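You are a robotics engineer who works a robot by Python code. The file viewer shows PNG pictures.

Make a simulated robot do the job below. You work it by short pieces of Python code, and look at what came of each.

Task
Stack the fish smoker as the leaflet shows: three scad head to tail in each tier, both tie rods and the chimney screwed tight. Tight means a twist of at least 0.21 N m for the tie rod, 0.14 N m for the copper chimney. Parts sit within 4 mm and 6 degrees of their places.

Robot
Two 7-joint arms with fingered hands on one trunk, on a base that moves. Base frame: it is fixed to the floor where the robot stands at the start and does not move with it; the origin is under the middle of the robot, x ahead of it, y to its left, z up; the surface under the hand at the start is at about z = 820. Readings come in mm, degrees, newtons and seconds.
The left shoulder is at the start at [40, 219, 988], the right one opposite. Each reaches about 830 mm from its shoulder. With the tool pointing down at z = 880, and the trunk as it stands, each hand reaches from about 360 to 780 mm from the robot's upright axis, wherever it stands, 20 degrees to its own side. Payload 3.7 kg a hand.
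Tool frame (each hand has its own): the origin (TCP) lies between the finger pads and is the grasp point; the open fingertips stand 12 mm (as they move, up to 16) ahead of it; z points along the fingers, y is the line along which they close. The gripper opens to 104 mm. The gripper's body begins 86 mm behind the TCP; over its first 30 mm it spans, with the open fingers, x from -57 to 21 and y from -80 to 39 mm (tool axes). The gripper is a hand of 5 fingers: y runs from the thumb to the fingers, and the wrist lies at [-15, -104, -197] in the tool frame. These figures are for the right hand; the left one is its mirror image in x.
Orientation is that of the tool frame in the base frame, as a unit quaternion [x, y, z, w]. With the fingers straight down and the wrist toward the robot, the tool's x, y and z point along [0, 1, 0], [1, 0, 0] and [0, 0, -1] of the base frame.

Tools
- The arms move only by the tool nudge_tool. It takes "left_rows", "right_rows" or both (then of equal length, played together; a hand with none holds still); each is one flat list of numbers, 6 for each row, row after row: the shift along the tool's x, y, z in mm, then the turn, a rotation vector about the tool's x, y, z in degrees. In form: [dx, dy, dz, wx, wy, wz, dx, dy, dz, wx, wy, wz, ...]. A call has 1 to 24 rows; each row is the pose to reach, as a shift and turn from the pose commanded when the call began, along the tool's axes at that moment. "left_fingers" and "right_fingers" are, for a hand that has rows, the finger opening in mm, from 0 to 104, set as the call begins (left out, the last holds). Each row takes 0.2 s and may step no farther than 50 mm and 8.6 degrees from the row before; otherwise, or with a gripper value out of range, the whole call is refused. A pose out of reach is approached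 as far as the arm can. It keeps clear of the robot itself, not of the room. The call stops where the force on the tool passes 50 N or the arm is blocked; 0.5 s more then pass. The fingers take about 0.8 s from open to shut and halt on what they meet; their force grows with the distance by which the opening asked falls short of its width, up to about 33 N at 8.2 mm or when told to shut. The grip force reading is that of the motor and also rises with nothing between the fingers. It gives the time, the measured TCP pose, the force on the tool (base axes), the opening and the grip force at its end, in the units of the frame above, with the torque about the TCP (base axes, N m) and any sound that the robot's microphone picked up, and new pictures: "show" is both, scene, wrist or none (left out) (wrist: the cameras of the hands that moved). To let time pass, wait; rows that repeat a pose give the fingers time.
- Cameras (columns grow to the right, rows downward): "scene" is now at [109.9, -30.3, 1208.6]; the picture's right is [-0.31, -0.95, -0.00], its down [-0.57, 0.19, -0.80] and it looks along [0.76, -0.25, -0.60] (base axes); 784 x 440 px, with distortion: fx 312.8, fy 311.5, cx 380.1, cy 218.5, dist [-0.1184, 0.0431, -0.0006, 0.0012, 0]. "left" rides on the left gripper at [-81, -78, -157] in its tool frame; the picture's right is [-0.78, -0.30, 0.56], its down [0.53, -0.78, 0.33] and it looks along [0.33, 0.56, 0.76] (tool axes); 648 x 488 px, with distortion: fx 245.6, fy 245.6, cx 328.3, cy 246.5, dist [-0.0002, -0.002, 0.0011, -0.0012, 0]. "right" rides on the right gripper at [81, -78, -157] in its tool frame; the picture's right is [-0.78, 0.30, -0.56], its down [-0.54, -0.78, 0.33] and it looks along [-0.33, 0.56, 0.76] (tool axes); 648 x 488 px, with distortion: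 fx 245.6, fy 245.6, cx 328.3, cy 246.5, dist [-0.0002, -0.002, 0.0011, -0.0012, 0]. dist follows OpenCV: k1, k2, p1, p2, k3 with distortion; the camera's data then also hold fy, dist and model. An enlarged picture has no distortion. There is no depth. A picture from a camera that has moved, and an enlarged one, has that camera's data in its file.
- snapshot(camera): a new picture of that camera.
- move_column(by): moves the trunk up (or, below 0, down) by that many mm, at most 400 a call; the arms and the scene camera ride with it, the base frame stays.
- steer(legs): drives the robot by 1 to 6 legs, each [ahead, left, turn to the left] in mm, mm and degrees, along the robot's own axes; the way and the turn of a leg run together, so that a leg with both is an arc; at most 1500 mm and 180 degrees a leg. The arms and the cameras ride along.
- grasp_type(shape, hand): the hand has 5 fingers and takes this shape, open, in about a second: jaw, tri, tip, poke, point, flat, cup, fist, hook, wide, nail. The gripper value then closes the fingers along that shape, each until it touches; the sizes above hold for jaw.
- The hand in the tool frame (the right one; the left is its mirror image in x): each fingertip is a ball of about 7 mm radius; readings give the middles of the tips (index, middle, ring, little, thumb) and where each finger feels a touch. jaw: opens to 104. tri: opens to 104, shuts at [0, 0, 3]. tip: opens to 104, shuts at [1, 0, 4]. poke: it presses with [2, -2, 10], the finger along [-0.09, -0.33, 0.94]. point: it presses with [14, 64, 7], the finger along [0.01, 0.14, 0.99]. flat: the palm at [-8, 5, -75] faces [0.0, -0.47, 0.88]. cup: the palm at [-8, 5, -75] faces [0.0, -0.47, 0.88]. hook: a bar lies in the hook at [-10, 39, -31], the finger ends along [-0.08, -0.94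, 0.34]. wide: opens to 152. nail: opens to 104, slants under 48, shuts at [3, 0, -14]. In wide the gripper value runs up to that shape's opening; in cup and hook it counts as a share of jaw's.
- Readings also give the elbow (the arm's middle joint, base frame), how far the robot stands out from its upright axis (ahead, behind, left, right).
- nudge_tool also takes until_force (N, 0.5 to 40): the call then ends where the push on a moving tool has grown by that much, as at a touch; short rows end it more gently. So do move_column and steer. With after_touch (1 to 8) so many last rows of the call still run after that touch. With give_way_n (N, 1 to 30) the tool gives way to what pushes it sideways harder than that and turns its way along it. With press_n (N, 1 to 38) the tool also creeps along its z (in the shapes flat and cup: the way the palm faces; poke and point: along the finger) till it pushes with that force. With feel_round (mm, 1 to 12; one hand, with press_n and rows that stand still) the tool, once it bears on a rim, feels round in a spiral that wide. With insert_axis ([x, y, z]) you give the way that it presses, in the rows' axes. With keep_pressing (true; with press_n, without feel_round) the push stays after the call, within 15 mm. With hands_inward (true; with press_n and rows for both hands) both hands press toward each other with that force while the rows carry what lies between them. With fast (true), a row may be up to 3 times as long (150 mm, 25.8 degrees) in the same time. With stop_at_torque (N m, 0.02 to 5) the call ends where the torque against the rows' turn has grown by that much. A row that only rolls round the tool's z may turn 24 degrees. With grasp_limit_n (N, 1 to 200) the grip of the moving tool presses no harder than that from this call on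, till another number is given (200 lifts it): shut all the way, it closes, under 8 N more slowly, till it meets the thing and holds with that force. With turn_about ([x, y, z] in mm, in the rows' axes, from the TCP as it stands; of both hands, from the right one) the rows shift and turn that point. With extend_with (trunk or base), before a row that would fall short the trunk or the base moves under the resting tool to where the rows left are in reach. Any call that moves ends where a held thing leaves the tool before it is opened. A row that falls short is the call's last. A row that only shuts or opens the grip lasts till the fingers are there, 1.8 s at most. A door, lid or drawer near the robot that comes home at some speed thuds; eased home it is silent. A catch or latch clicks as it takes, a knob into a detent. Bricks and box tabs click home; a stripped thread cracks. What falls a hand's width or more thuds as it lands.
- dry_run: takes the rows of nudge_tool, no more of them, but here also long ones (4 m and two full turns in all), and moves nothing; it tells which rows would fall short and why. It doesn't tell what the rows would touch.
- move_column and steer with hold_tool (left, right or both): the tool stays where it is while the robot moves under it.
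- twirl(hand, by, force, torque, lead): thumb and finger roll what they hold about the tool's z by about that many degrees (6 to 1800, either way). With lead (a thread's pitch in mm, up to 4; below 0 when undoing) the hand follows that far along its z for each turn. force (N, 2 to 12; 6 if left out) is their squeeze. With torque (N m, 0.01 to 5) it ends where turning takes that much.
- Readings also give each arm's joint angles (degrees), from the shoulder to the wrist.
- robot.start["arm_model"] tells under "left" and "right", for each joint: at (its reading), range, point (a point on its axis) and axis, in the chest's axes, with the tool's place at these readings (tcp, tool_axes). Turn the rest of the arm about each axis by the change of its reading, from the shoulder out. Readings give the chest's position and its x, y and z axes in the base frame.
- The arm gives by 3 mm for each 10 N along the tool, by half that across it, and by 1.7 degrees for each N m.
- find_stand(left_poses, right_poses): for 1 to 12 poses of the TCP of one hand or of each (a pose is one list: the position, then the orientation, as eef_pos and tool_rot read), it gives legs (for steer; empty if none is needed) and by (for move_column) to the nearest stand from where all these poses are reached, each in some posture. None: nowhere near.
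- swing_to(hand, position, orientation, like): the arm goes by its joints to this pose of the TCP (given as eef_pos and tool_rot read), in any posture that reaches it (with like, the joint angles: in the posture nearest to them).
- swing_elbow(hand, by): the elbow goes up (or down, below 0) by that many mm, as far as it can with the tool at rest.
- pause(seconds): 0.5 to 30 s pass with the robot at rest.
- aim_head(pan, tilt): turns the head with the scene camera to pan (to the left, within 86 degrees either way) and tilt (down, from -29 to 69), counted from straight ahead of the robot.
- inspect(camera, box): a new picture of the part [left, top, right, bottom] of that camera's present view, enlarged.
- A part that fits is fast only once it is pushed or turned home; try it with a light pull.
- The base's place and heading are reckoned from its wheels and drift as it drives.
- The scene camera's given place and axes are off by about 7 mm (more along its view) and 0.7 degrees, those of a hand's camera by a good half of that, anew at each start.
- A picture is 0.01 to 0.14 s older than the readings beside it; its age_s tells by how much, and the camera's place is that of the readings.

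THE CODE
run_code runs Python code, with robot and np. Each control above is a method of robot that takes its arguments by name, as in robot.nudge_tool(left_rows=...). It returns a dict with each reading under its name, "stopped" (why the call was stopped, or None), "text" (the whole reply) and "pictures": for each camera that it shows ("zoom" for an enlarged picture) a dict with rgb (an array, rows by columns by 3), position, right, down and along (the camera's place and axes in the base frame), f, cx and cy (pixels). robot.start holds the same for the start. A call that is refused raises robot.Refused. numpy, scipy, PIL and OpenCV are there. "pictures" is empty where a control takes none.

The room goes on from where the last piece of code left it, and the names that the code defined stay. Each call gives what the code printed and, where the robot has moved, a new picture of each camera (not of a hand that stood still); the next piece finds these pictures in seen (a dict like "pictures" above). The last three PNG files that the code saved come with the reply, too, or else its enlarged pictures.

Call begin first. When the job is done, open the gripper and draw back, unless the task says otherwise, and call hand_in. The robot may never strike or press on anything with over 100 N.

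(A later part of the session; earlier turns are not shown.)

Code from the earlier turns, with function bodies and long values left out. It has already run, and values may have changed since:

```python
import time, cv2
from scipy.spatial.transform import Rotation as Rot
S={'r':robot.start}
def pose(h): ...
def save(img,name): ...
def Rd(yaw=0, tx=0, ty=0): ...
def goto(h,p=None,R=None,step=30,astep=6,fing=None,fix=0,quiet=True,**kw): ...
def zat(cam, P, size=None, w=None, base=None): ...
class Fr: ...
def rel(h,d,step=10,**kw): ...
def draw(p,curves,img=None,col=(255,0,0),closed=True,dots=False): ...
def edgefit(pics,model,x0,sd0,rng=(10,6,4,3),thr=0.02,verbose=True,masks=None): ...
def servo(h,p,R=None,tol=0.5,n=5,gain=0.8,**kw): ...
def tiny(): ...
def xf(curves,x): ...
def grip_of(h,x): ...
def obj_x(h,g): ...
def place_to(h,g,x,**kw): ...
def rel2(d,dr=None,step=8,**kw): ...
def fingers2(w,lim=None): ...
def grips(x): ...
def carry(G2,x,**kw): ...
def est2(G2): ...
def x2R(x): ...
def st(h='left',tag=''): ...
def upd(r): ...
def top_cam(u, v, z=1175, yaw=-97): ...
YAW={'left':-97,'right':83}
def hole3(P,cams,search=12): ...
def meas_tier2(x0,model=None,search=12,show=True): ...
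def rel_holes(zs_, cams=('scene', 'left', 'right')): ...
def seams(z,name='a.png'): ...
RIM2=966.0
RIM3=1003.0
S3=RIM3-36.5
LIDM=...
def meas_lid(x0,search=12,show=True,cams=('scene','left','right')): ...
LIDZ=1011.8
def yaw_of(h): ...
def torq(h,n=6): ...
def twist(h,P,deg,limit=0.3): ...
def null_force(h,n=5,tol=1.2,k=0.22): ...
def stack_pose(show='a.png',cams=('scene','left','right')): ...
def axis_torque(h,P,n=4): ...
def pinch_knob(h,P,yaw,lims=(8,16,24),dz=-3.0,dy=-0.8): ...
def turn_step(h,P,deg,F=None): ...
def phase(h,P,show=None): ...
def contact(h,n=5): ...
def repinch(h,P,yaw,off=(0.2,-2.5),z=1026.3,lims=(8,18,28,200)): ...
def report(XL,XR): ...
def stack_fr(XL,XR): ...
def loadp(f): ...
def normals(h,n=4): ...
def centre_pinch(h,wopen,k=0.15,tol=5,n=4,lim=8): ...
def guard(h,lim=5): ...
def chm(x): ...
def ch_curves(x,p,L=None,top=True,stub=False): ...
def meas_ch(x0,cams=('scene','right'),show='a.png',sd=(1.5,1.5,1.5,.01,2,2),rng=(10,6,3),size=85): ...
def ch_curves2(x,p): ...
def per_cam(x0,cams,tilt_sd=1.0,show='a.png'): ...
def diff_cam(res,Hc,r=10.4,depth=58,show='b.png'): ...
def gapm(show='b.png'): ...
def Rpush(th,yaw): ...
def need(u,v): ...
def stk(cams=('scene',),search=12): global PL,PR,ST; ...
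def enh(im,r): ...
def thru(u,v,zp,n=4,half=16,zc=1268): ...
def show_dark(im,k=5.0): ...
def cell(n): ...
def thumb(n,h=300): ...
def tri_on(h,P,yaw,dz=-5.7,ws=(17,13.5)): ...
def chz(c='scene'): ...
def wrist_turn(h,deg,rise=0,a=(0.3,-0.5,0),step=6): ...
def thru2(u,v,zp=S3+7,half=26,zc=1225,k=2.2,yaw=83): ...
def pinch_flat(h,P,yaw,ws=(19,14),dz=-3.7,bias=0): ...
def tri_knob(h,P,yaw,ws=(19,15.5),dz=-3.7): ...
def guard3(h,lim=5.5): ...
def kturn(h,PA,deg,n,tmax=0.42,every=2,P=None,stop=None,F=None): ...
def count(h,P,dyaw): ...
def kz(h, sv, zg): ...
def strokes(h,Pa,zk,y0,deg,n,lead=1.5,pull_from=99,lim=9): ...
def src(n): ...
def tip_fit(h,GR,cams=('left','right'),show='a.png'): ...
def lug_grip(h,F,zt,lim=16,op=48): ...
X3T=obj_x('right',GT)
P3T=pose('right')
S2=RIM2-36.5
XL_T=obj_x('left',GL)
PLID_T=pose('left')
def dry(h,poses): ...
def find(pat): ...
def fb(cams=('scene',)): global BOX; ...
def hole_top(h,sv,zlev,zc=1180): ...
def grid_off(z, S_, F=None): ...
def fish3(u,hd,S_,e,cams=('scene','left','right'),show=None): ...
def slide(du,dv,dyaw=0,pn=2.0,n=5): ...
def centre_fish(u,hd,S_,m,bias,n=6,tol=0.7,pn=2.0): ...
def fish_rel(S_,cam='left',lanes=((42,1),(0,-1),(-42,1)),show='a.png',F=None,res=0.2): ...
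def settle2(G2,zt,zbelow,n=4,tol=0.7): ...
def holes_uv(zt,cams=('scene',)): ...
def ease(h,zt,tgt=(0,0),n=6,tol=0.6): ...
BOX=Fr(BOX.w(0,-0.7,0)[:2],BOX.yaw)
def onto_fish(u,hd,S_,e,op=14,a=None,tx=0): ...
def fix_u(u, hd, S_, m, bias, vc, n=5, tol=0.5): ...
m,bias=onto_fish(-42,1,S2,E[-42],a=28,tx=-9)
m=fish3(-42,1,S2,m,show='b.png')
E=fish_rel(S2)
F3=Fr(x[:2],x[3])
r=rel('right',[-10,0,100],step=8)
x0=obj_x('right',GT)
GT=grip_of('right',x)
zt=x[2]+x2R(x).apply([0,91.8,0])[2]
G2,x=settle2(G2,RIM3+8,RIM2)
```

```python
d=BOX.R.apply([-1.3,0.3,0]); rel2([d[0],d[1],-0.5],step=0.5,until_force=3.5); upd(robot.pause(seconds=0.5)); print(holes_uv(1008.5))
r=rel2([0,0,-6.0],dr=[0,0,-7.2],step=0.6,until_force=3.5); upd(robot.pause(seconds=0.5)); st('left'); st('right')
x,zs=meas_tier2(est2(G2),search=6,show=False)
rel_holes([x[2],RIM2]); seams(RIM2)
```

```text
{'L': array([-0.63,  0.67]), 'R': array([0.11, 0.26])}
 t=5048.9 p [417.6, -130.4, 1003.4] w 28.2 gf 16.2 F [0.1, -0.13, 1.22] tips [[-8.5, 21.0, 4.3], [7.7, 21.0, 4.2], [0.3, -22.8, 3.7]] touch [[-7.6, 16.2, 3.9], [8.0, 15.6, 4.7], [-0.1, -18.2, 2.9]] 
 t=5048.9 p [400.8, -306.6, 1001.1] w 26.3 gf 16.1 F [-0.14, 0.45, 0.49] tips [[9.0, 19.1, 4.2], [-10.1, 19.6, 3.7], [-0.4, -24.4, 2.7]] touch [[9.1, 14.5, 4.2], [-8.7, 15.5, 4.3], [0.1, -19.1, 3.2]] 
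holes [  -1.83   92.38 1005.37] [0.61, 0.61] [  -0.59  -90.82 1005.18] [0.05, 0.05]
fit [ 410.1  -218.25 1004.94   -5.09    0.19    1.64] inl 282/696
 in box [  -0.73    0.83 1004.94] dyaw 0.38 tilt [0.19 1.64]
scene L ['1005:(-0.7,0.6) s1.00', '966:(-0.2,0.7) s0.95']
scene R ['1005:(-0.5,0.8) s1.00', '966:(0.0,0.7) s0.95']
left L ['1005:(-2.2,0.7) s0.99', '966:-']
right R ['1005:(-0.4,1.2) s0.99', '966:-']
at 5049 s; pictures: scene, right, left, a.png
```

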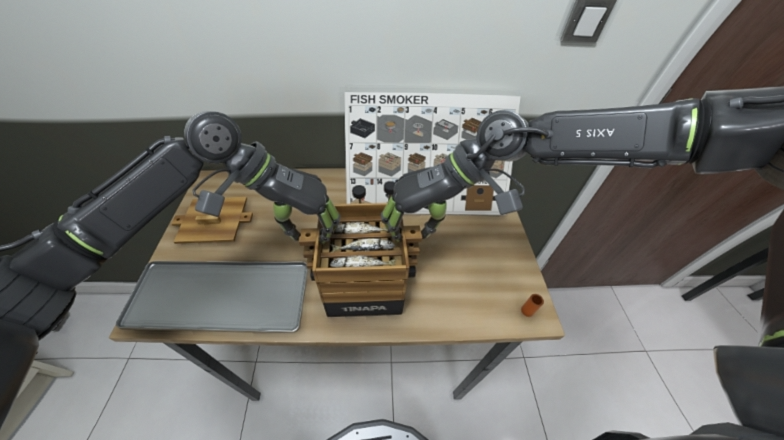

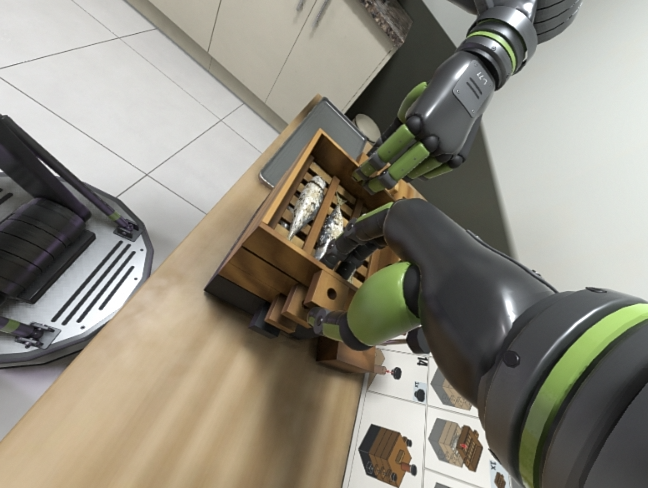

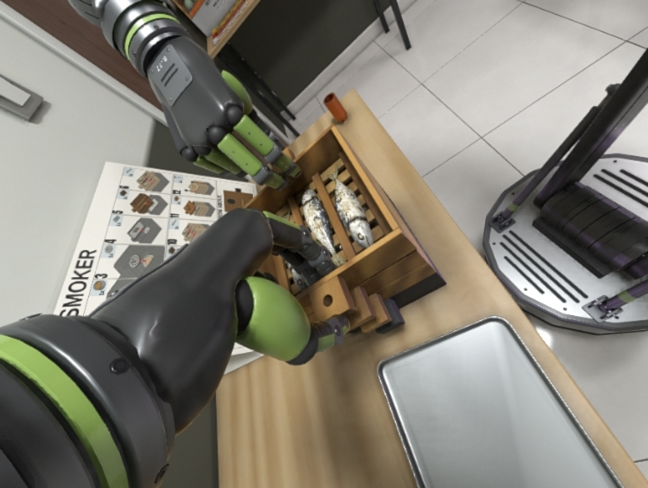

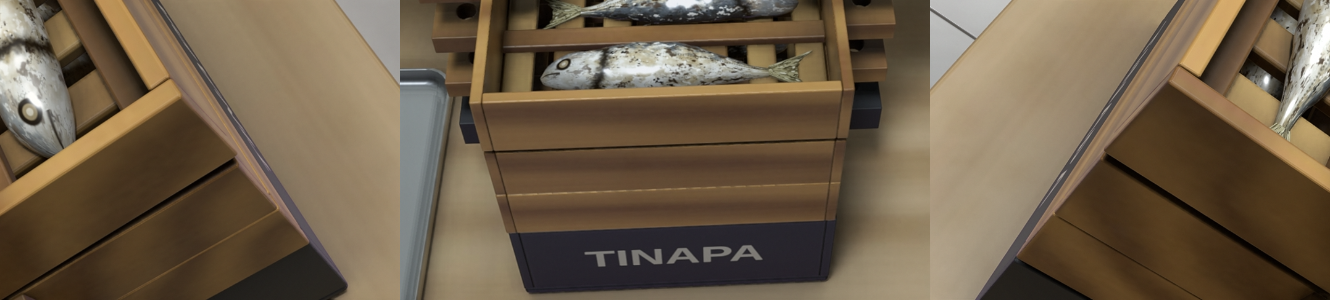

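```python
d=BOX.R.apply([1.4,-0.3,0]); rel2([d[0]*.3,d[1],1.2],step=0.5); upd(robot.pause(seconds=0.5)); rel2([d[0]*.7,0,0],step=0.4); upd(robot.pause(seconds=0.5))
x,zs=meas_tier2(est2(G2),search=6,show=False); print(holes_uv(x[2]))
r=rel2([0,0,-2.6],step=0.5,until_force=3.5); upd(robot.pause(seconds=0.5)); st('left'); st('right')
x,zs=meas_tier2(est2(G2),search=6,show=False)
rel_holes([x[2],RIM2]); seams(RIM2)
```

```text
holes [  -1.6    91.42 1006.89] [0.08, 0.08] [   0.63  -91.44 1004.48] [0.13, 0.13]
fit [ 410.61 -219.12 1005.36   -4.85    0.67    1.69] inl 283/696
 in box [  -0.14    0.01 1005.36] dyaw 0.62 tilt [0.67 1.69]
{'L': array([-0.25, -0.02]), 'R': array([0.19, 0.47])}
 t=5054.6 p [419.5, -129.2, 1001.4] w 28.5 gf 15.9 F [-0.28, -1.95, 0.12] tips [[-8.5, 21.0, 4.3], [7.7, 21.0, 4.2], [-1.1, -21.6, 3.1]] touch [[-8.1, 17.0, 3.5], [8.0, 17.2, 4.0], [-1.3, -17.6, 3.2]] 
 t=5054.6 p [401.6, -305.6, 999.2] w 26.8 gf 15.8 F [1.07, 2.04, -0.71] tips [[9.6, 19.2, 3.9], [-10.1, 19.6, 3.7], [-0.4, -24.4, 2.7]] touch [[9.1, 14.8, 2.5], [-8.8, 15.6, 4.0], [0.1, -19.0, 2.7]] 
holes [  -0.59   92.81 1003.35] [0.19, 0.19] [  -0.56  -90.36 1003.69] [0.05, 0.05]
fit [ 410.62 -217.93 1003.16   -5.37    0.05    0.36] inl 310/696
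 in box [  -0.24    1.2  1003.16] dyaw 0.10 tilt [0.05 0.36]
scene L ['1003:(-0.1,1.0) s1.00', '966:(-1.0,0.6) s0.94']
scene R ['1003:(-0.3,1.3) s1.00', '966:(-0.6,0.6) s0.92']
left L ['1003:(-0.7,1.0) s0.99', '966:-']
right R ['1003:(-0.2,1.8) s0.99', '966:(-1.1,1.1) s0.50']
at 5055 s; pictures: scene, a.png
```

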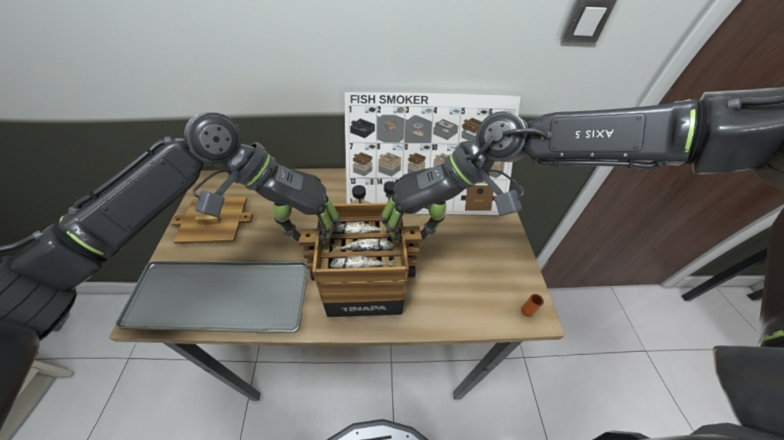

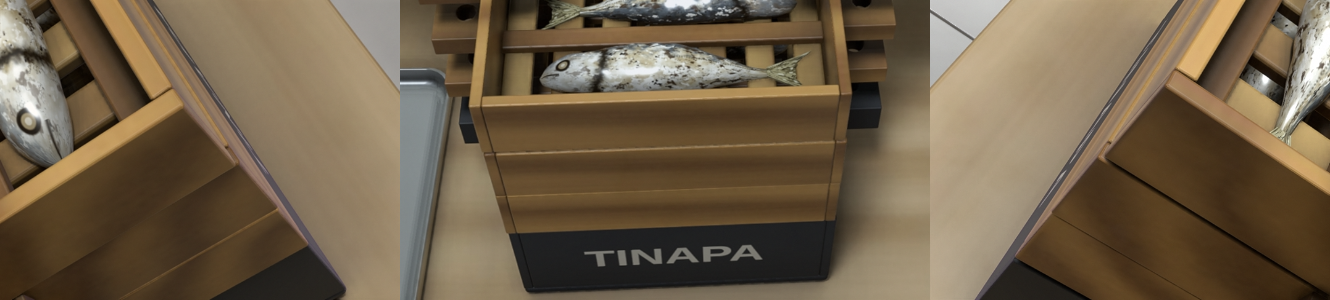

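```python
d=BOX.R.apply([0.2,-0.7,0]); rel2([d[0],d[1],0],step=0.3); upd(robot.pause(seconds=0.5)); print(holes_uv(RIM3),holes_uv(RIM2))
fingers2(34,lim=200); fingers2(48); print(holes_uv(RIM3),holes_uv(RIM2))
rel2([0,0,25],step=5,until_force=4); rel2([0,0,45],step=15)
goto('right',[400,-470,1130],Rd(83))
a=hole_top('left',1,RIM3,zc=1255); goto('left',BOX.w(20,170,1120),Rd(-80))
b=hole_top('right',-1,RIM3,zc=1255); goto('right',BOX.w(10,-175,RIM3+110),Rd(BOX.yaw+90))
save(np.hstack([a,b]),'b.png')
top_cam(-5,35,z=1264,yaw=BOX.yaw-90); E=fish_rel(S3); print(holes_uv(RIM3))
```

```text
{'L': array([0.43, 0.27]), 'R': array([-0.19,  0.5 ])} {'L': array([-1.01,  0.24]), 'R': array([-0.65,  0.23])}
left w 33.2 gf 0.0 F [0.3, 0.6, -1.1] p [419.2, -131.5, 1001.9] None
right w 33.4 gf 0.0 F [-0.2, -0.8, 0.1] p [400.7, -308.2, 998.9] [None, None, None, None, [0.0, -18.6, 3.3]]
left w 46.7 gf 0.1 F [0.5, -0.5, 1.0] p [419.7, -130.8, 1001.5] None
right w 48.0 gf 0.0 F [-0.2, -0.4, 0.3] p [400.7, -307.8, 998.9] None
{'L': array([-0.12, -0.45]), 'R': array([ 0.21, -0.07])} {'L': array([-0.92,  0.39]), 'R': array([-0.21,  0.34])}
left servo n=2 err [-0.09  1.13 -0.8 ] ang 0.31
left cam [  -5.79   91.73 1261.09]
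right servo n=1 err [-0.26  0.71 -0.3 ] ang 0.12
right cam [  -3.66  -96.51 1259.22]
left at [ 481.3 -272.5 1106.6] err [-1.  -3.3 -0.4] ang 0.22 q [83.4, 4.6, -60.8, 61.8, 94.4, -83.7, -40.8] F [0.0, -0.2, 0.8]
grid off 0.8 -0.9 yaw 0.23 cam [ -10.28   30.81 1269.81]
 lane +42: du -4.3 dv -2.1 yaw -0.3  inl 69
 lane +0: du -3.7 dv -2.5 yaw 0.9  inl 68
 lane -42: du 1.4 dv -6.0 yaw -0.4  inl 62
{'L': array([-0.22, -0.48]), 'R': array([ 0.23, -0.25])}
at 5083 s; pictures: scene, right, left, b.png, a.png
```

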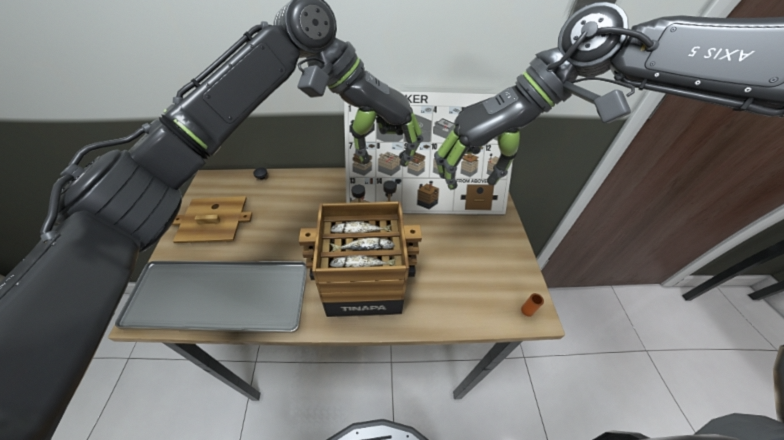

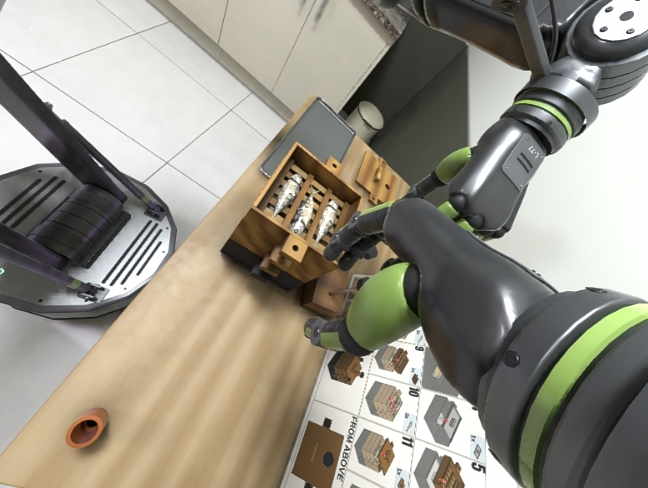

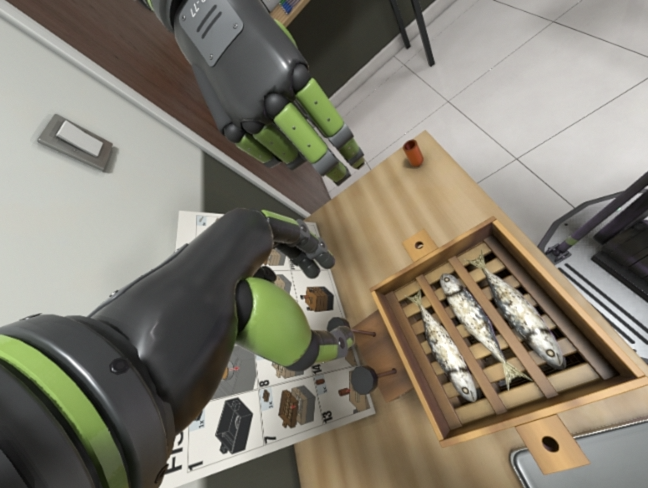

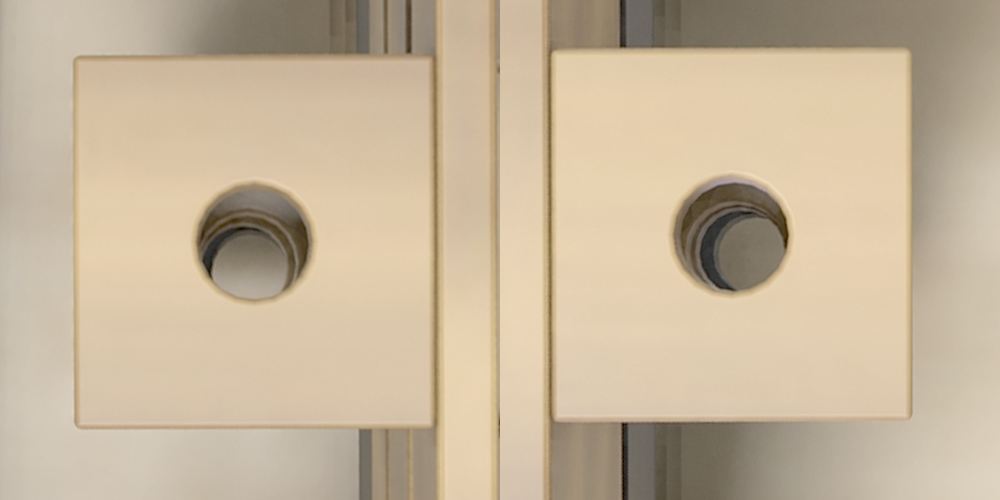

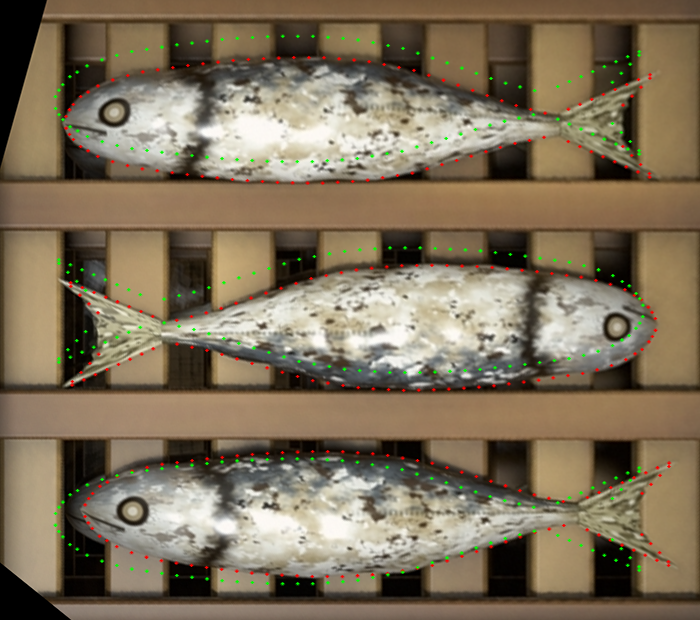

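```python
for u,hd in ((42,1),(0,-1),(-42,1)):
    print('lane',u); m,bias=onto_fish(u,hd,S3,E[u],a=(20 if u>0 else 12) if hd>0 else 9,tx=0 if u>=0 else 6); m=centre_fish(u,hd,S3,m,bias,n=10); rel('left',[0,0,45],step=12)
top_cam(-5,35,z=1264,yaw=BOX.yaw-90); E=fish_rel(S3); print(holes_uv(RIM3),holes_uv(RIM2))
```

```text
lane 42
above [ 0.3   1.09 28.8 ] bias [-0.6  0.8  0.1]
down [-0.26  1.64 25.4 ] F [-0.06, 0.05, 0.08] None fish [-3.9 -1.9 -0.3]
  asked 1.8 0.8 moved [ 1.18  1.32 -0.8 ] F [0.7, 0.0, 1.5] [True, True, False, False, False]
  fish [-3.5 -1.9 -0.5]
  asked 1.8 0.9 moved [ 2.53 -0.16 -0.9 ] F [-0.8, -0.9, 0.9] [True, False, False, False, False]
  fish [-2.3 -1.2  0.3]
  asked 1.8 0.8 moved [2.24 1.82 0.2 ] F [0.2, -0.8, 1.2] [True, True, False, False, False]
  fish [-0.3 -0.7  0.7]
  asked 0.7 0.6 moved [ 0.32 -0.17 -0.2 ] F [-0.1, 0.0, 3.0] [True, True, False, False, False]
  fish [-0.4 -0.6  0.4]
  asked 0.8 0.5 moved [-0.56  0.65 -1.  ] F [-0.2, -0.6, 2.5] [True, True, False, False, False]
  fish [ 1.5 -0.4  0.6]
  asked -0.9 0.4 moved [-1.11  0.09  1.5 ] F [0.8, 0.0, 2.6] [True, True, False, False, False]
  fish [0.2 0.8 1.2]
  asked 0.2 -0.7 moved [ 0.35 -0.47  0.2 ] F [-0.6, -0.4, 1.8] [True, True, False, False, False]
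  fish [ 0.3 -0.9  0.7]
  asked 0.2 0.8 moved [ 0.82  0.88 -0.2 ] F [-0.9, -0.4, 2.2] [True, False, False, False, False]
  fish [ 0.6 -0.2  0.8]
released [ 1.  -0.7  1.1]
lane 0
above [ 0.37 -0.24 29.2 ] bias [-0.1  1.   0.4]
down [ 0.42 -0.74 24.8 ] F [0.21, 0.03, -0.24] None fish [-3.6 -3.7  0.5]
  asked 1.5 1.3 moved [ 0.82  0.88 -1.7 ] F [-0.7, -1.0, 3.0] [True, True, False, False, False]
  fish [-3.4 -1.4  0.9]
  asked 1.9 0.7 moved [2.21 2.12 0.6 ] F [-0.8, 0.2, 4.0] [True, False, False, False, False]
  fish [-1.8 -1.4  0.9]
  asked 1.7 1.0 moved [ 1.57  0.35 -1.2 ] F [-1.3, -0.4, 0.9] [True, False, False, False, False]
  fish [ 0.1 -0.2  1.8]
released [ 0.1 -0.3  1.8]
lane -42
above [ 0.16 -0.22 29.6 ] bias [ 1.  -0.2 -0. ]
down [ 0.73 -0.87 27.9 ] F [-0.61, -0.03, -0.14] None fish [ 1.4 -4.9 -0.5]
  asked -0.7 1.9 moved [-1.64  1.35 -2.4 ] F [-0.4, -1.3, 2.8] [False, True, False, False, False]
  fish [-0.4 -1.7  0.2]
  asked -0.1 1.5 moved [-0.59  1.95 -2.9 ] F [-0.1, 0.2, 0.0] None
  fish [-2.  -0.7 -1.2]
  asked 1.3 0.6 moved [1.26 0.52 1.7 ] F [-0.2, -0.6, 2.4] [True, True, False, False, False]
  fish [-1.4 -0.4 -0.9]
  asked 0.8 0.4 moved [ 0.81  0.98 -1.2 ] F [-0.7, -0.3, 1.9] [True, False, False, False, False]
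  fish [-0.5  0.   0.1]
released [-0.4  0.6  0.3]
left at [ 484.1 -267.1 1104.9] err [ 1.8  2.1 -2.1] ang 0.26 q [81.4, 5.1, -58.6, 62.8, 92.3, -84.6, -41.2] F [-0.2, 0.8, -0.3]
grid off 2.7 0.9 yaw 0.33 cam [  -8.02   38.57 1266.19]
 lane +42: du -0.2 dv 0.1 yaw 1.0  inl 66
 lane +0: du -0.8 dv 0.4 yaw 1.3  inl 67
 lane -42: du 0.7 dv -0.4 yaw -0.2  inl 61
{'L': array([0.12, 0.28]), 'R': array([0.45, 0.65])} {'L': array([-0.65,  0.56]), 'R': array([-0.13,  0.52])}
at 5149 s; pictures: scene, left, a.png
```

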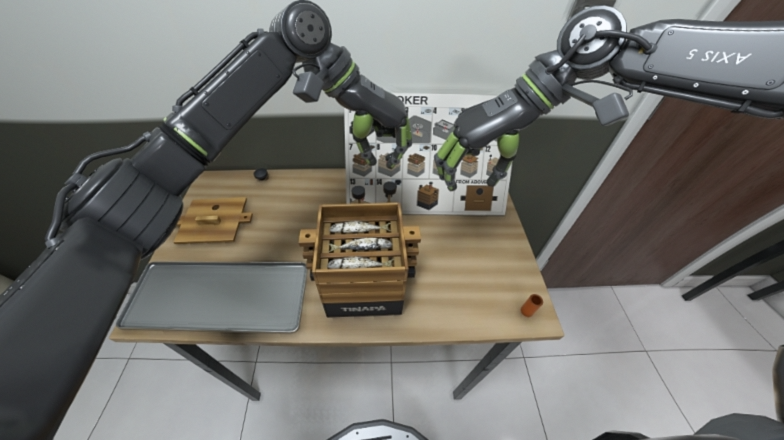

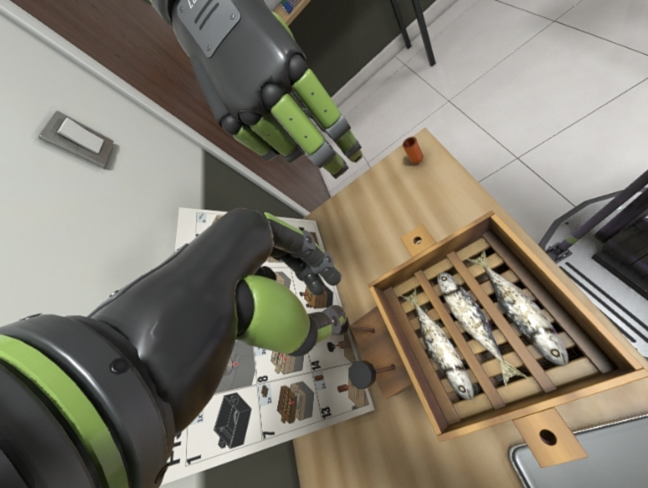

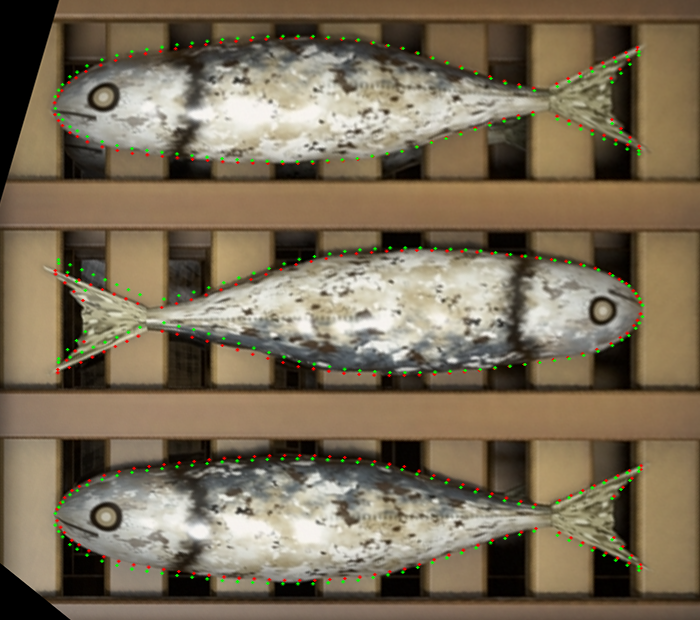

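```python
REF3=zat('left',BOX.w(42,0,S3+10),60)
goto('left',[470,-60,1120],Rd(-55),fing=36); p,R=PLID_T
goto('left',[560,100,1020],Rd(-20)); goto('left',p+[0,0,70],R); YAW['left']=-4
goto('right',BOX.w(40,-210,1100),Rd(83))
goto('left',p+[0,0,24],R,step=8,until_force=3); servo('left',p+[0,0,20],R,tol=0.9,n=3,until_force=3)
r=goto('left',p+[0,0,0.5],R,step=3,until_force=3); assert not r['stopped']
servo('left',p+[0,0,0],R,tol=0.8,n=4,until_force=3)
upd(robot.nudge_tool(left_rows=[0.]*6*3,left_fingers=0,grasp_limit_n=22)); guard3('left')
GL=grip_of('left',np.r_[XL_T[:2],835,XL_T[3],0,0])
rel('left',[0,0,10],step=1.5); rel('left',[-15,-5,50],step=6)
place_to('left',GL,[540,80,1000,-5,0,1],step=12); place_to('left',GL,[430,-10,1062,BOX.yaw,0,1],step=12)
place_to('left',GL,[*BOX.w(0,0,1062),BOX.yaw,0,0],step=12); place_to('left',GL,[*BOX.w(0,0,LIDZ+26),BOX.yaw,0,0],step=6,until_force=3); upd(robot.pause(seconds=0.5)); st()
x=meas_lid(obj_x('left',GL)+[0,0,0,0,0,3],cams=('scene','right'))
```

```text
left at [ 468.8  -64.1 1124.2] err [-1.2 -4.1  4.2] ang 0.20 q [76.2, 41.6, -54.1, 99.2, 84.5, -80.7, -2.3] F [1.1, -0.4, -0.5]
left at [ 563.9  100.5 1018.5] err [ 3.9  0.5 -1.5] ang 0.51 q [66.0, 50.0, -55.7, 82.7, 69.1, -65.9, 6.0] F [0.1, -0.5, -0.7]
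left at [627.1 159.9 919.1] err [-3.3  1.1 -1.1] ang 0.47 q [59.3, 42.1, -55.9, 61.5, 56.8, -48.5, 12.2] F [-0.2, 0.2, -0.1]
left servo n=1 err [-0.7  0.1  0.2] ang 0.27
left servo n=3 err [-0.2  0.  -0.4] ang 0.36
  F tool [-0.2  0.9 -0.5] Tz 0.06 [630.6 158.5 850.3] w 7.0 gf 22.2 [[-11.1, 10.2], [9.3, 11.2], [-0.6, -11.6]] [True, True, True]
left at [ 414.8   -6.6 1075.3] err [-1.28  1.55 -2.25] ang 0.22 q [64.4, 52.9, -52.9, 128.8, 52.0, -91.5, 57.9] F [-0.1, -0.7, -1.3]
 t=5186.6 p [394.7, -217.9, 1053.1] w 7.1 gf 21.8 F [0.06, 0.25, -1.27] tips [[-9.6, 9.9, 4.3], [6.9, 11.1, 2.3], [-1.1, -11.9, 2.4]] touch [[-10.0, 5.6, 4.0], [8.0, 6.8, 2.7], [-0.9, -7.4, 3.4]] 
holes [  -0.67   88.18 1037.69] None [  -7.27  -94.81 1038.  ] None
fit [ 406.87 -221.04 1037.53   -7.53    0.09    1.76] inl 81/240
 in box [  -3.68   -2.25 1037.53] dyaw -2.06 tilt [0.09 1.76]
at 5187 s; pictures: scene, right, left, a.png
```

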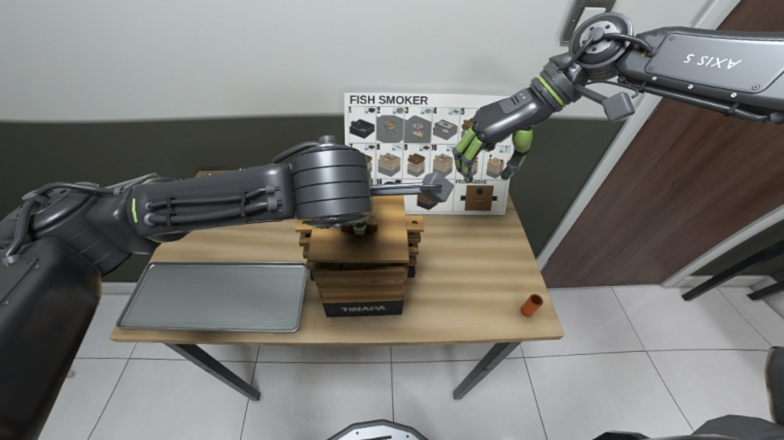

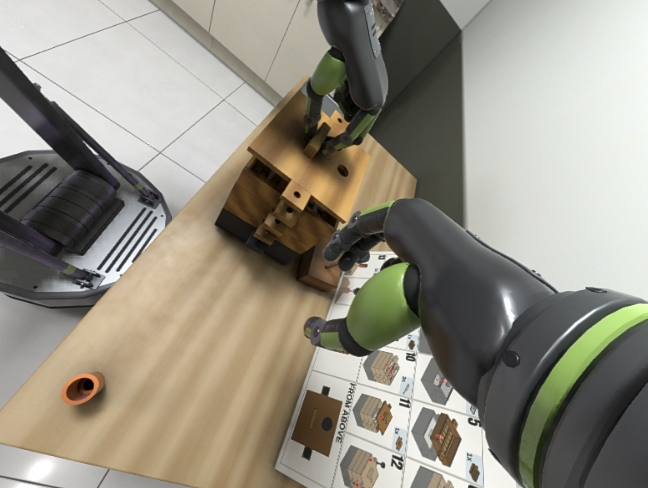

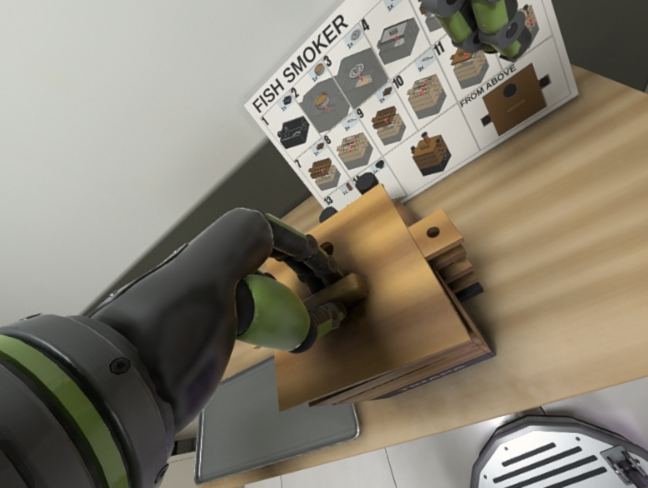

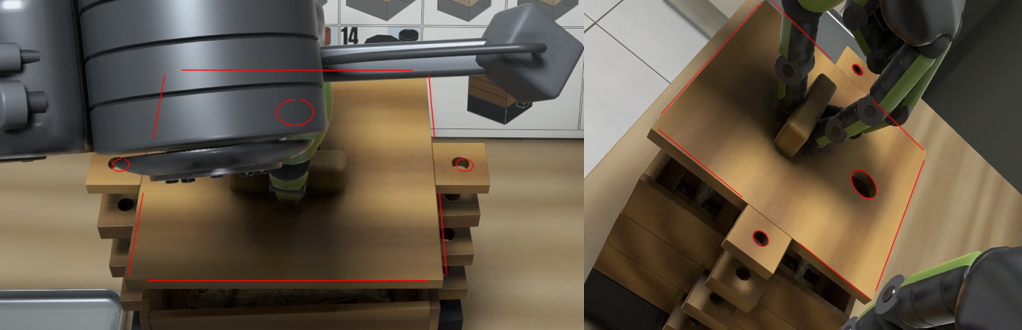

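```python
tr=S['r']['trunk travel left (down, up)']; print(tr)
if tr[1]>20: upd(robot.move_column(by=float(min(60,tr[1]-8)),hold_tool='both')); upd(robot.pause(seconds=0.5)); st()
def lid_fit(x0,rng=(14,9,5,3),sd=(2,2,2,1,1,2),cams=('scene','left','right')):
    x0=np.array(x0,float); zs=[zat(c,x0[:3]+(0 if c=='scene' else x2R(x0).apply([0,-25,0])),172 if c=='scene' else 190) for c in cams]
    x=edgefit(zs,lambda x:xf(LIDM,x),x0,sd,rng=rng); x=edgefit(zs,lambda x:xf(LIDM,x),x,sd,rng=(5,3))
    print(' in box',BOX.l(x[:3]),'dyaw %.2f'%(x[3]-BOX.yaw),'tilt',x[4:6])
    save(np.hstack([cv2.resize(draw(z,xf(LIDM,x),closed=False),None,fx=330/z['rgb'].shape[0],fy=330/z['rgb'].shape[0],interpolation=cv2.INTER_AREA) for z in zs]),'a.png'); return x
x0=obj_x('left',GL); Rr,e=hole3(x0[:3]+x2R(x0).apply([-5,-91.8,-2]),('scene','left','right'),12); print(BOX.l(Rr),e)
x0[3]=BOX.yaw-2; x0[5]=3; x0[:3]=Rr+x2R(x0).apply([0,91.8,0]); x=lid_fit(x0)
```

```text
[-474.0, -3.0]
[  -6.38  -93.02 1036.61] [0.72, 0.72]
fit [ 407.73 -219.74 1036.65   -7.27   -0.28    2.17] inl 139/360
fit [ 407.71 -219.68 1036.62   -7.26   -0.29    2.06] inl 142/360
 in box [  -2.97   -0.82 1036.62] dyaw -1.79 tilt [-0.29  2.06]
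at 5187 s; pictures: a.png
```

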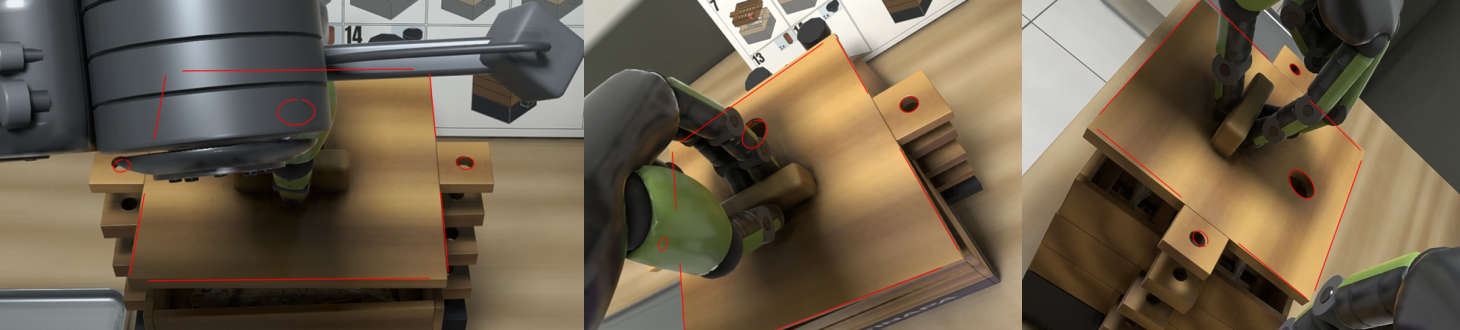

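```python
GL=grip_of('left',x)
place_to('left',GL,[*BOX.w(0,0.3,LIDZ+14),BOX.yaw,0,0],step=3,astep=0.7,until_force=3); upd(robot.pause(seconds=0.5))
x=meas_lid(obj_x('left',GL),search=6,show=False); x=lid_fit(x,rng=(8,5,3)); GL=grip_of('left',x); rel_holes([x[2],RIM2],cams=('scene','right'))
place_to('left',GL,[*BOX.w(0,0.3,LIDZ+8.5),BOX.yaw,0,0],step=1.5,astep=0.5,until_force=3); upd(robot.pause(seconds=0.5))
x=meas_lid(obj_x('left',GL),search=6,show=False); x=lid_fit(x,rng=(8,5,3)); GL=grip_of('left',x); rel_holes([x[2],RIM2],cams=('scene','right')); st()
```

```text
holes [   0.43   93.88 1026.51] None [  -0.36  -90.92 1025.77] [0.83, 0.37, 1.11]
fit [ 410.56 -218.29 1026.18   -5.75    0.63   -0.86] inl 129/360
 in box [  -0.27    0.84 1026.18] dyaw -0.28 tilt [ 0.63 -0.86]
fit [ 410.5  -218.38 1026.09   -5.74    0.81   -1.06] inl 147/360
fit [ 410.52 -218.36 1026.1    -5.74    0.8    -0.95] inl 143/360
 in box [  -0.3     0.76 1026.1 ] dyaw -0.27 tilt [ 0.8  -0.95]
scene L ['1026:-', '966:-']
scene R ['1026:(0.1,1.4) s0.84', '966:(-0.1,0.8) s0.93']
right R ['1026:(-1.4,-0.2) s1.00', '966:(-1.5,-2.3) s0.76']
holes [  -0.33   91.13 1021.26] None [   0.92  -91.47 1022.28] [0.96, 0.62, 1.1]
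fit [ 411.06 -219.26 1021.69   -4.94   -0.34    0.3 ] inl 120/360
 in box [   0.32   -0.08 1021.69] dyaw 0.53 tilt [-0.34  0.3 ]
fit [ 411.06 -218.9  1021.55   -5.03   -0.48    0.51] inl 122/360
fit [ 411.09 -218.61 1021.44   -5.09   -0.54    0.6 ] inl 123/360
 in box [   0.3     0.57 1021.44] dyaw 0.38 tilt [-0.54  0.6 ]
scene L ['1021:-', '966:(-0.7,1.5) s0.64']
scene R ['1021:(2.2,1.0) s1.00', '966:(-0.1,0.8) s0.93']
right R ['1021:(0.0,0.1) s1.00', '966:(-1.6,-2.3) s0.73']
 t=5190.6 p [398.1, -217.6, 1037.4] w 7.1 gf 21.4 F [0.47, 0.55, -1.75] tips [[-9.6, 9.9, 4.3], [6.9, 11.1, 2.3], [-1.1, -11.9, 2.4]] touch [[-9.9, 5.8, 3.7], [8.1, 7.4, 2.8], [-0.7, -8.2, 3.1]]
at 5191 s; pictures: scene, left, a.png
```

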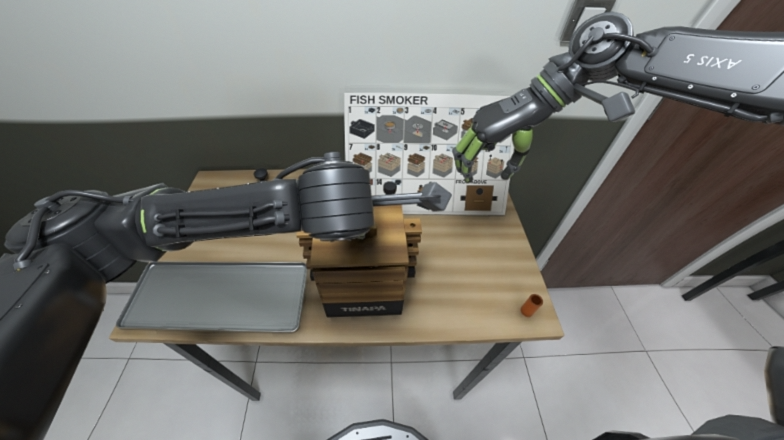

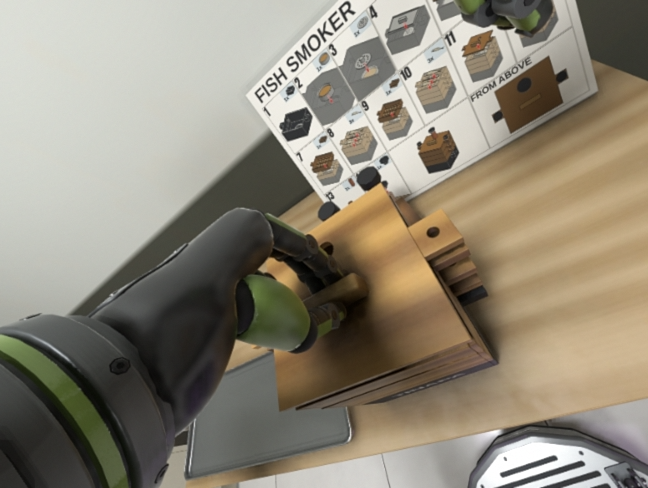

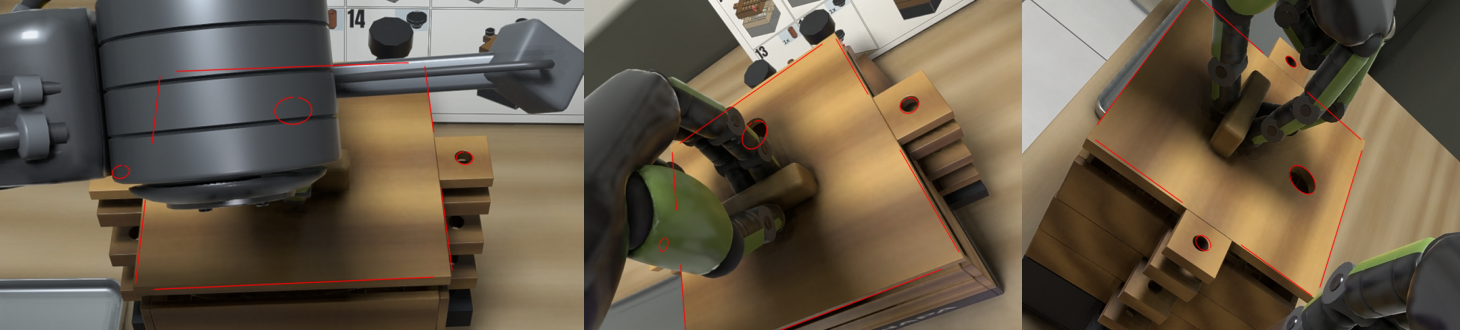

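```python
p,R=pose('left'); goto('left',p+BOX.R.apply([-0.4,-0.7,-3]),Rot.from_euler('z',-0.45,degrees=True)*R,step=0.8,astep=0.3,until_force=3); upd(robot.pause(seconds=0.5))
print(BOX.R.inv().apply(pose('left')[0]-p),(pose('left')[1]*R.inv()).as_rotvec(degrees=True))
r=rel('left',[0,0,-9],step=0.7,until_force=3); upd(robot.pause(seconds=0.5)); st(); print(BOX.R.inv().apply(pose('left')[0]-p))
x=lid_fit(obj_x('left',GL),rng=(8,5,3)); rel_holes([x[2],RIM2],cams=('scene','right'))
z1=zat('scene',BOX.w(-75,0,RIM3),60); z2=zat('right',BOX.w(0,-77,RIM3),110); save(np.hstack([z1['rgb'][:436],z2['rgb'][:436]]),'b.png')
```

```text
[-0.19 -0.12 -3.8 ] [ 0.03  0.16 -0.49]
STOP stopped in row 9 (left hand): the force on the tool changed by as much as was asked; the commanded pose now lies on the row's line, as far along as the tool got
 t=5195.4 p [396.6, -219.0, 1033.3] w 6.6 gf 22.0 F [-0.26, 0.07, -1.34] tips [[-8.8, 10.7, 4.9], [8.6, 10.6, 3.8], [-0.1, -11.8, 1.8]] touch [[-9.3, 6.7, 3.6], [7.7, 7.1, 3.0], [0.0, -6.6, 3.4]] 
[-1.36 -1.54 -4.1 ]
fit [ 409.71 -218.78 1015.98   -4.      0.19    1.2 ] inl 141/360
fit [ 409.8  -218.46 1015.67   -3.88    0.29    1.35] inl 142/360
 in box [  -1.01    0.6  1015.67] dyaw 1.59 tilt [0.29 1.35]
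scene L ['1016:-', '966:(-0.6,1.1) s0.86']
scene R ['1016:(3.9,1.1) s1.00', '966:(-0.0,0.7) s0.91']
right R ['1016:(1.5,0.4) s1.00', '966:(-1.6,-2.3) s0.73']
at 5195 s; pictures: scene, left, a.png, b.png
```

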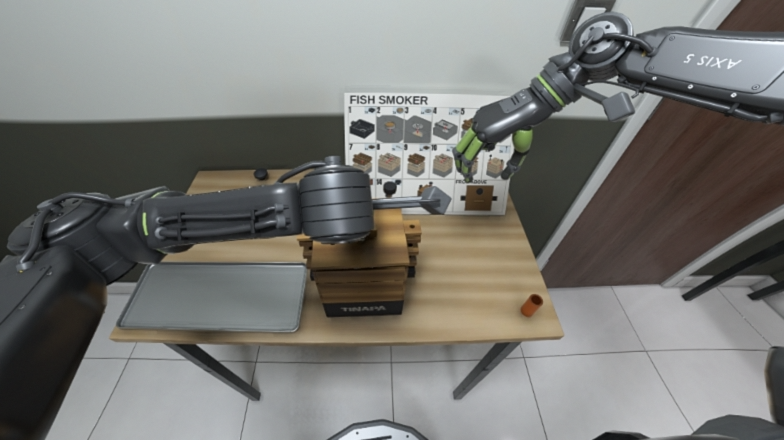

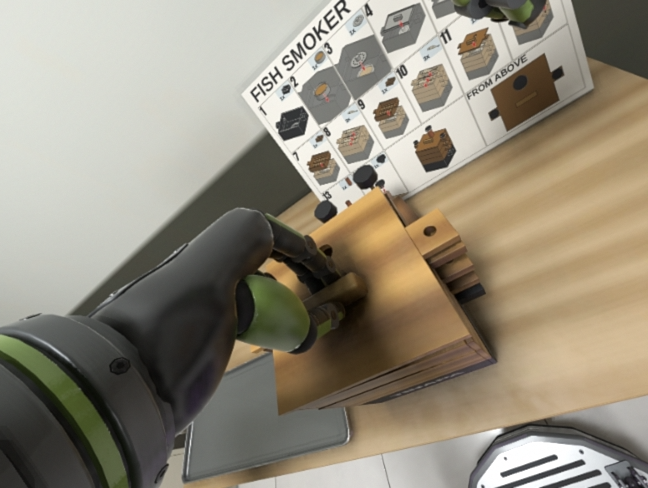

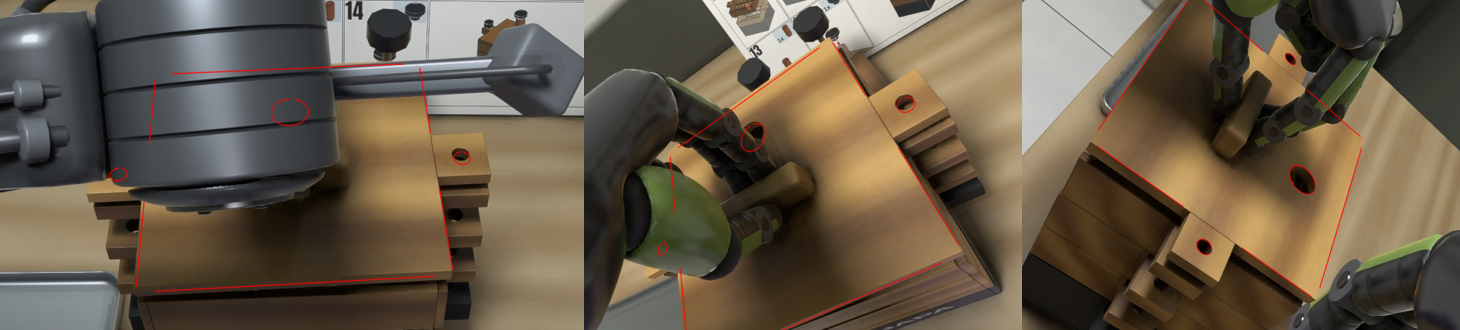

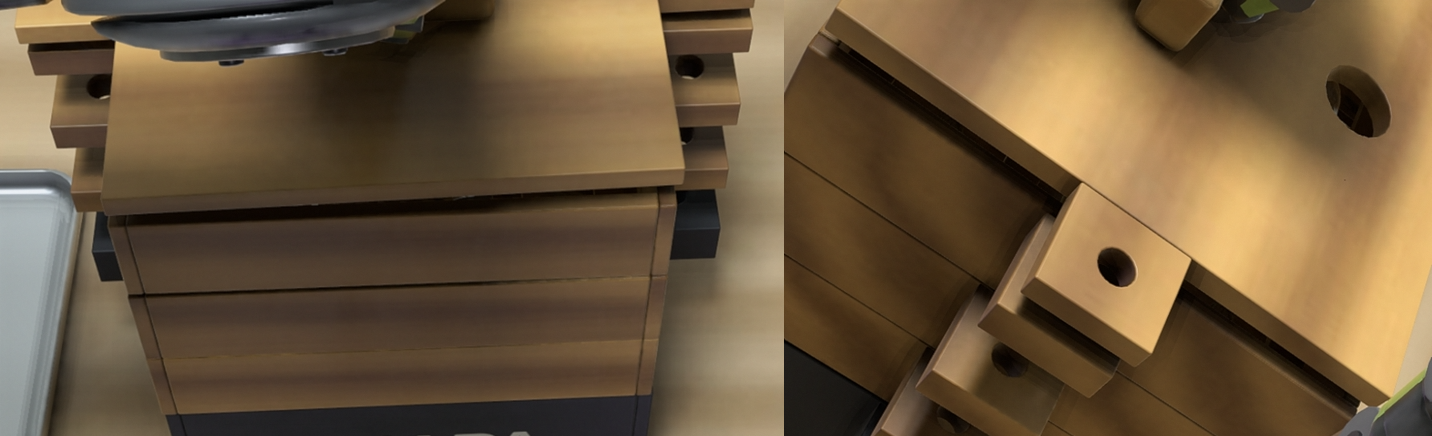

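```python
rel('left',[0,0,10],step=1.0); rel('left',[0,0,22],step=4)
goto('right',BOX.w(0,-170,1095),Rd(BOX.yaw+90)); upd(robot.pause(seconds=0.5))
print(holes_uv(RIM3),holes_uv(RIM2)); rel_holes([RIM3,RIM2],cams=('right',))
z1=zat('scene',BOX.w(-75,0,RIM2),60); z2=zat('right',BOX.w(0,-77,RIM2+10),130); z3=zat('left',BOX.w(-75,0,RIM2),130); save(np.hstack([z1['rgb'][:436],z2['rgb'][:436]]),'b.png'); tiny()
x=lid_fit(obj_x('left',GL)+[0,0,0,1.5,0,0])
```

```text
right at [ 394.  -388.8 1098.7] err [-0.54 -0.43  3.7 ] ang 0.26 q [121.7, 57.8, -120.2, 104.2, -46.2, 58.4, 127.1] F [0.0, -0.1, -0.8]
{'L': array([0.02, 0.78]), 'R': array([0.44, 0.89])} {'L': None, 'R': None}
right R ['1003:(0.3,1.3) s0.99', '966:(-1.7,-3.0) s0.51']
fit [ 408.07 -219.65 1050.01   -4.18    0.22    1.93] inl 69/360
fit [ 407.89 -219.63 1050.18   -4.07    0.48    2.08] inl 75/360
 in box [  -2.79   -0.75 1050.18] dyaw 1.40 tilt [0.48 2.08]
at 5201 s; pictures: scene, right, left, b.png, a.png
```

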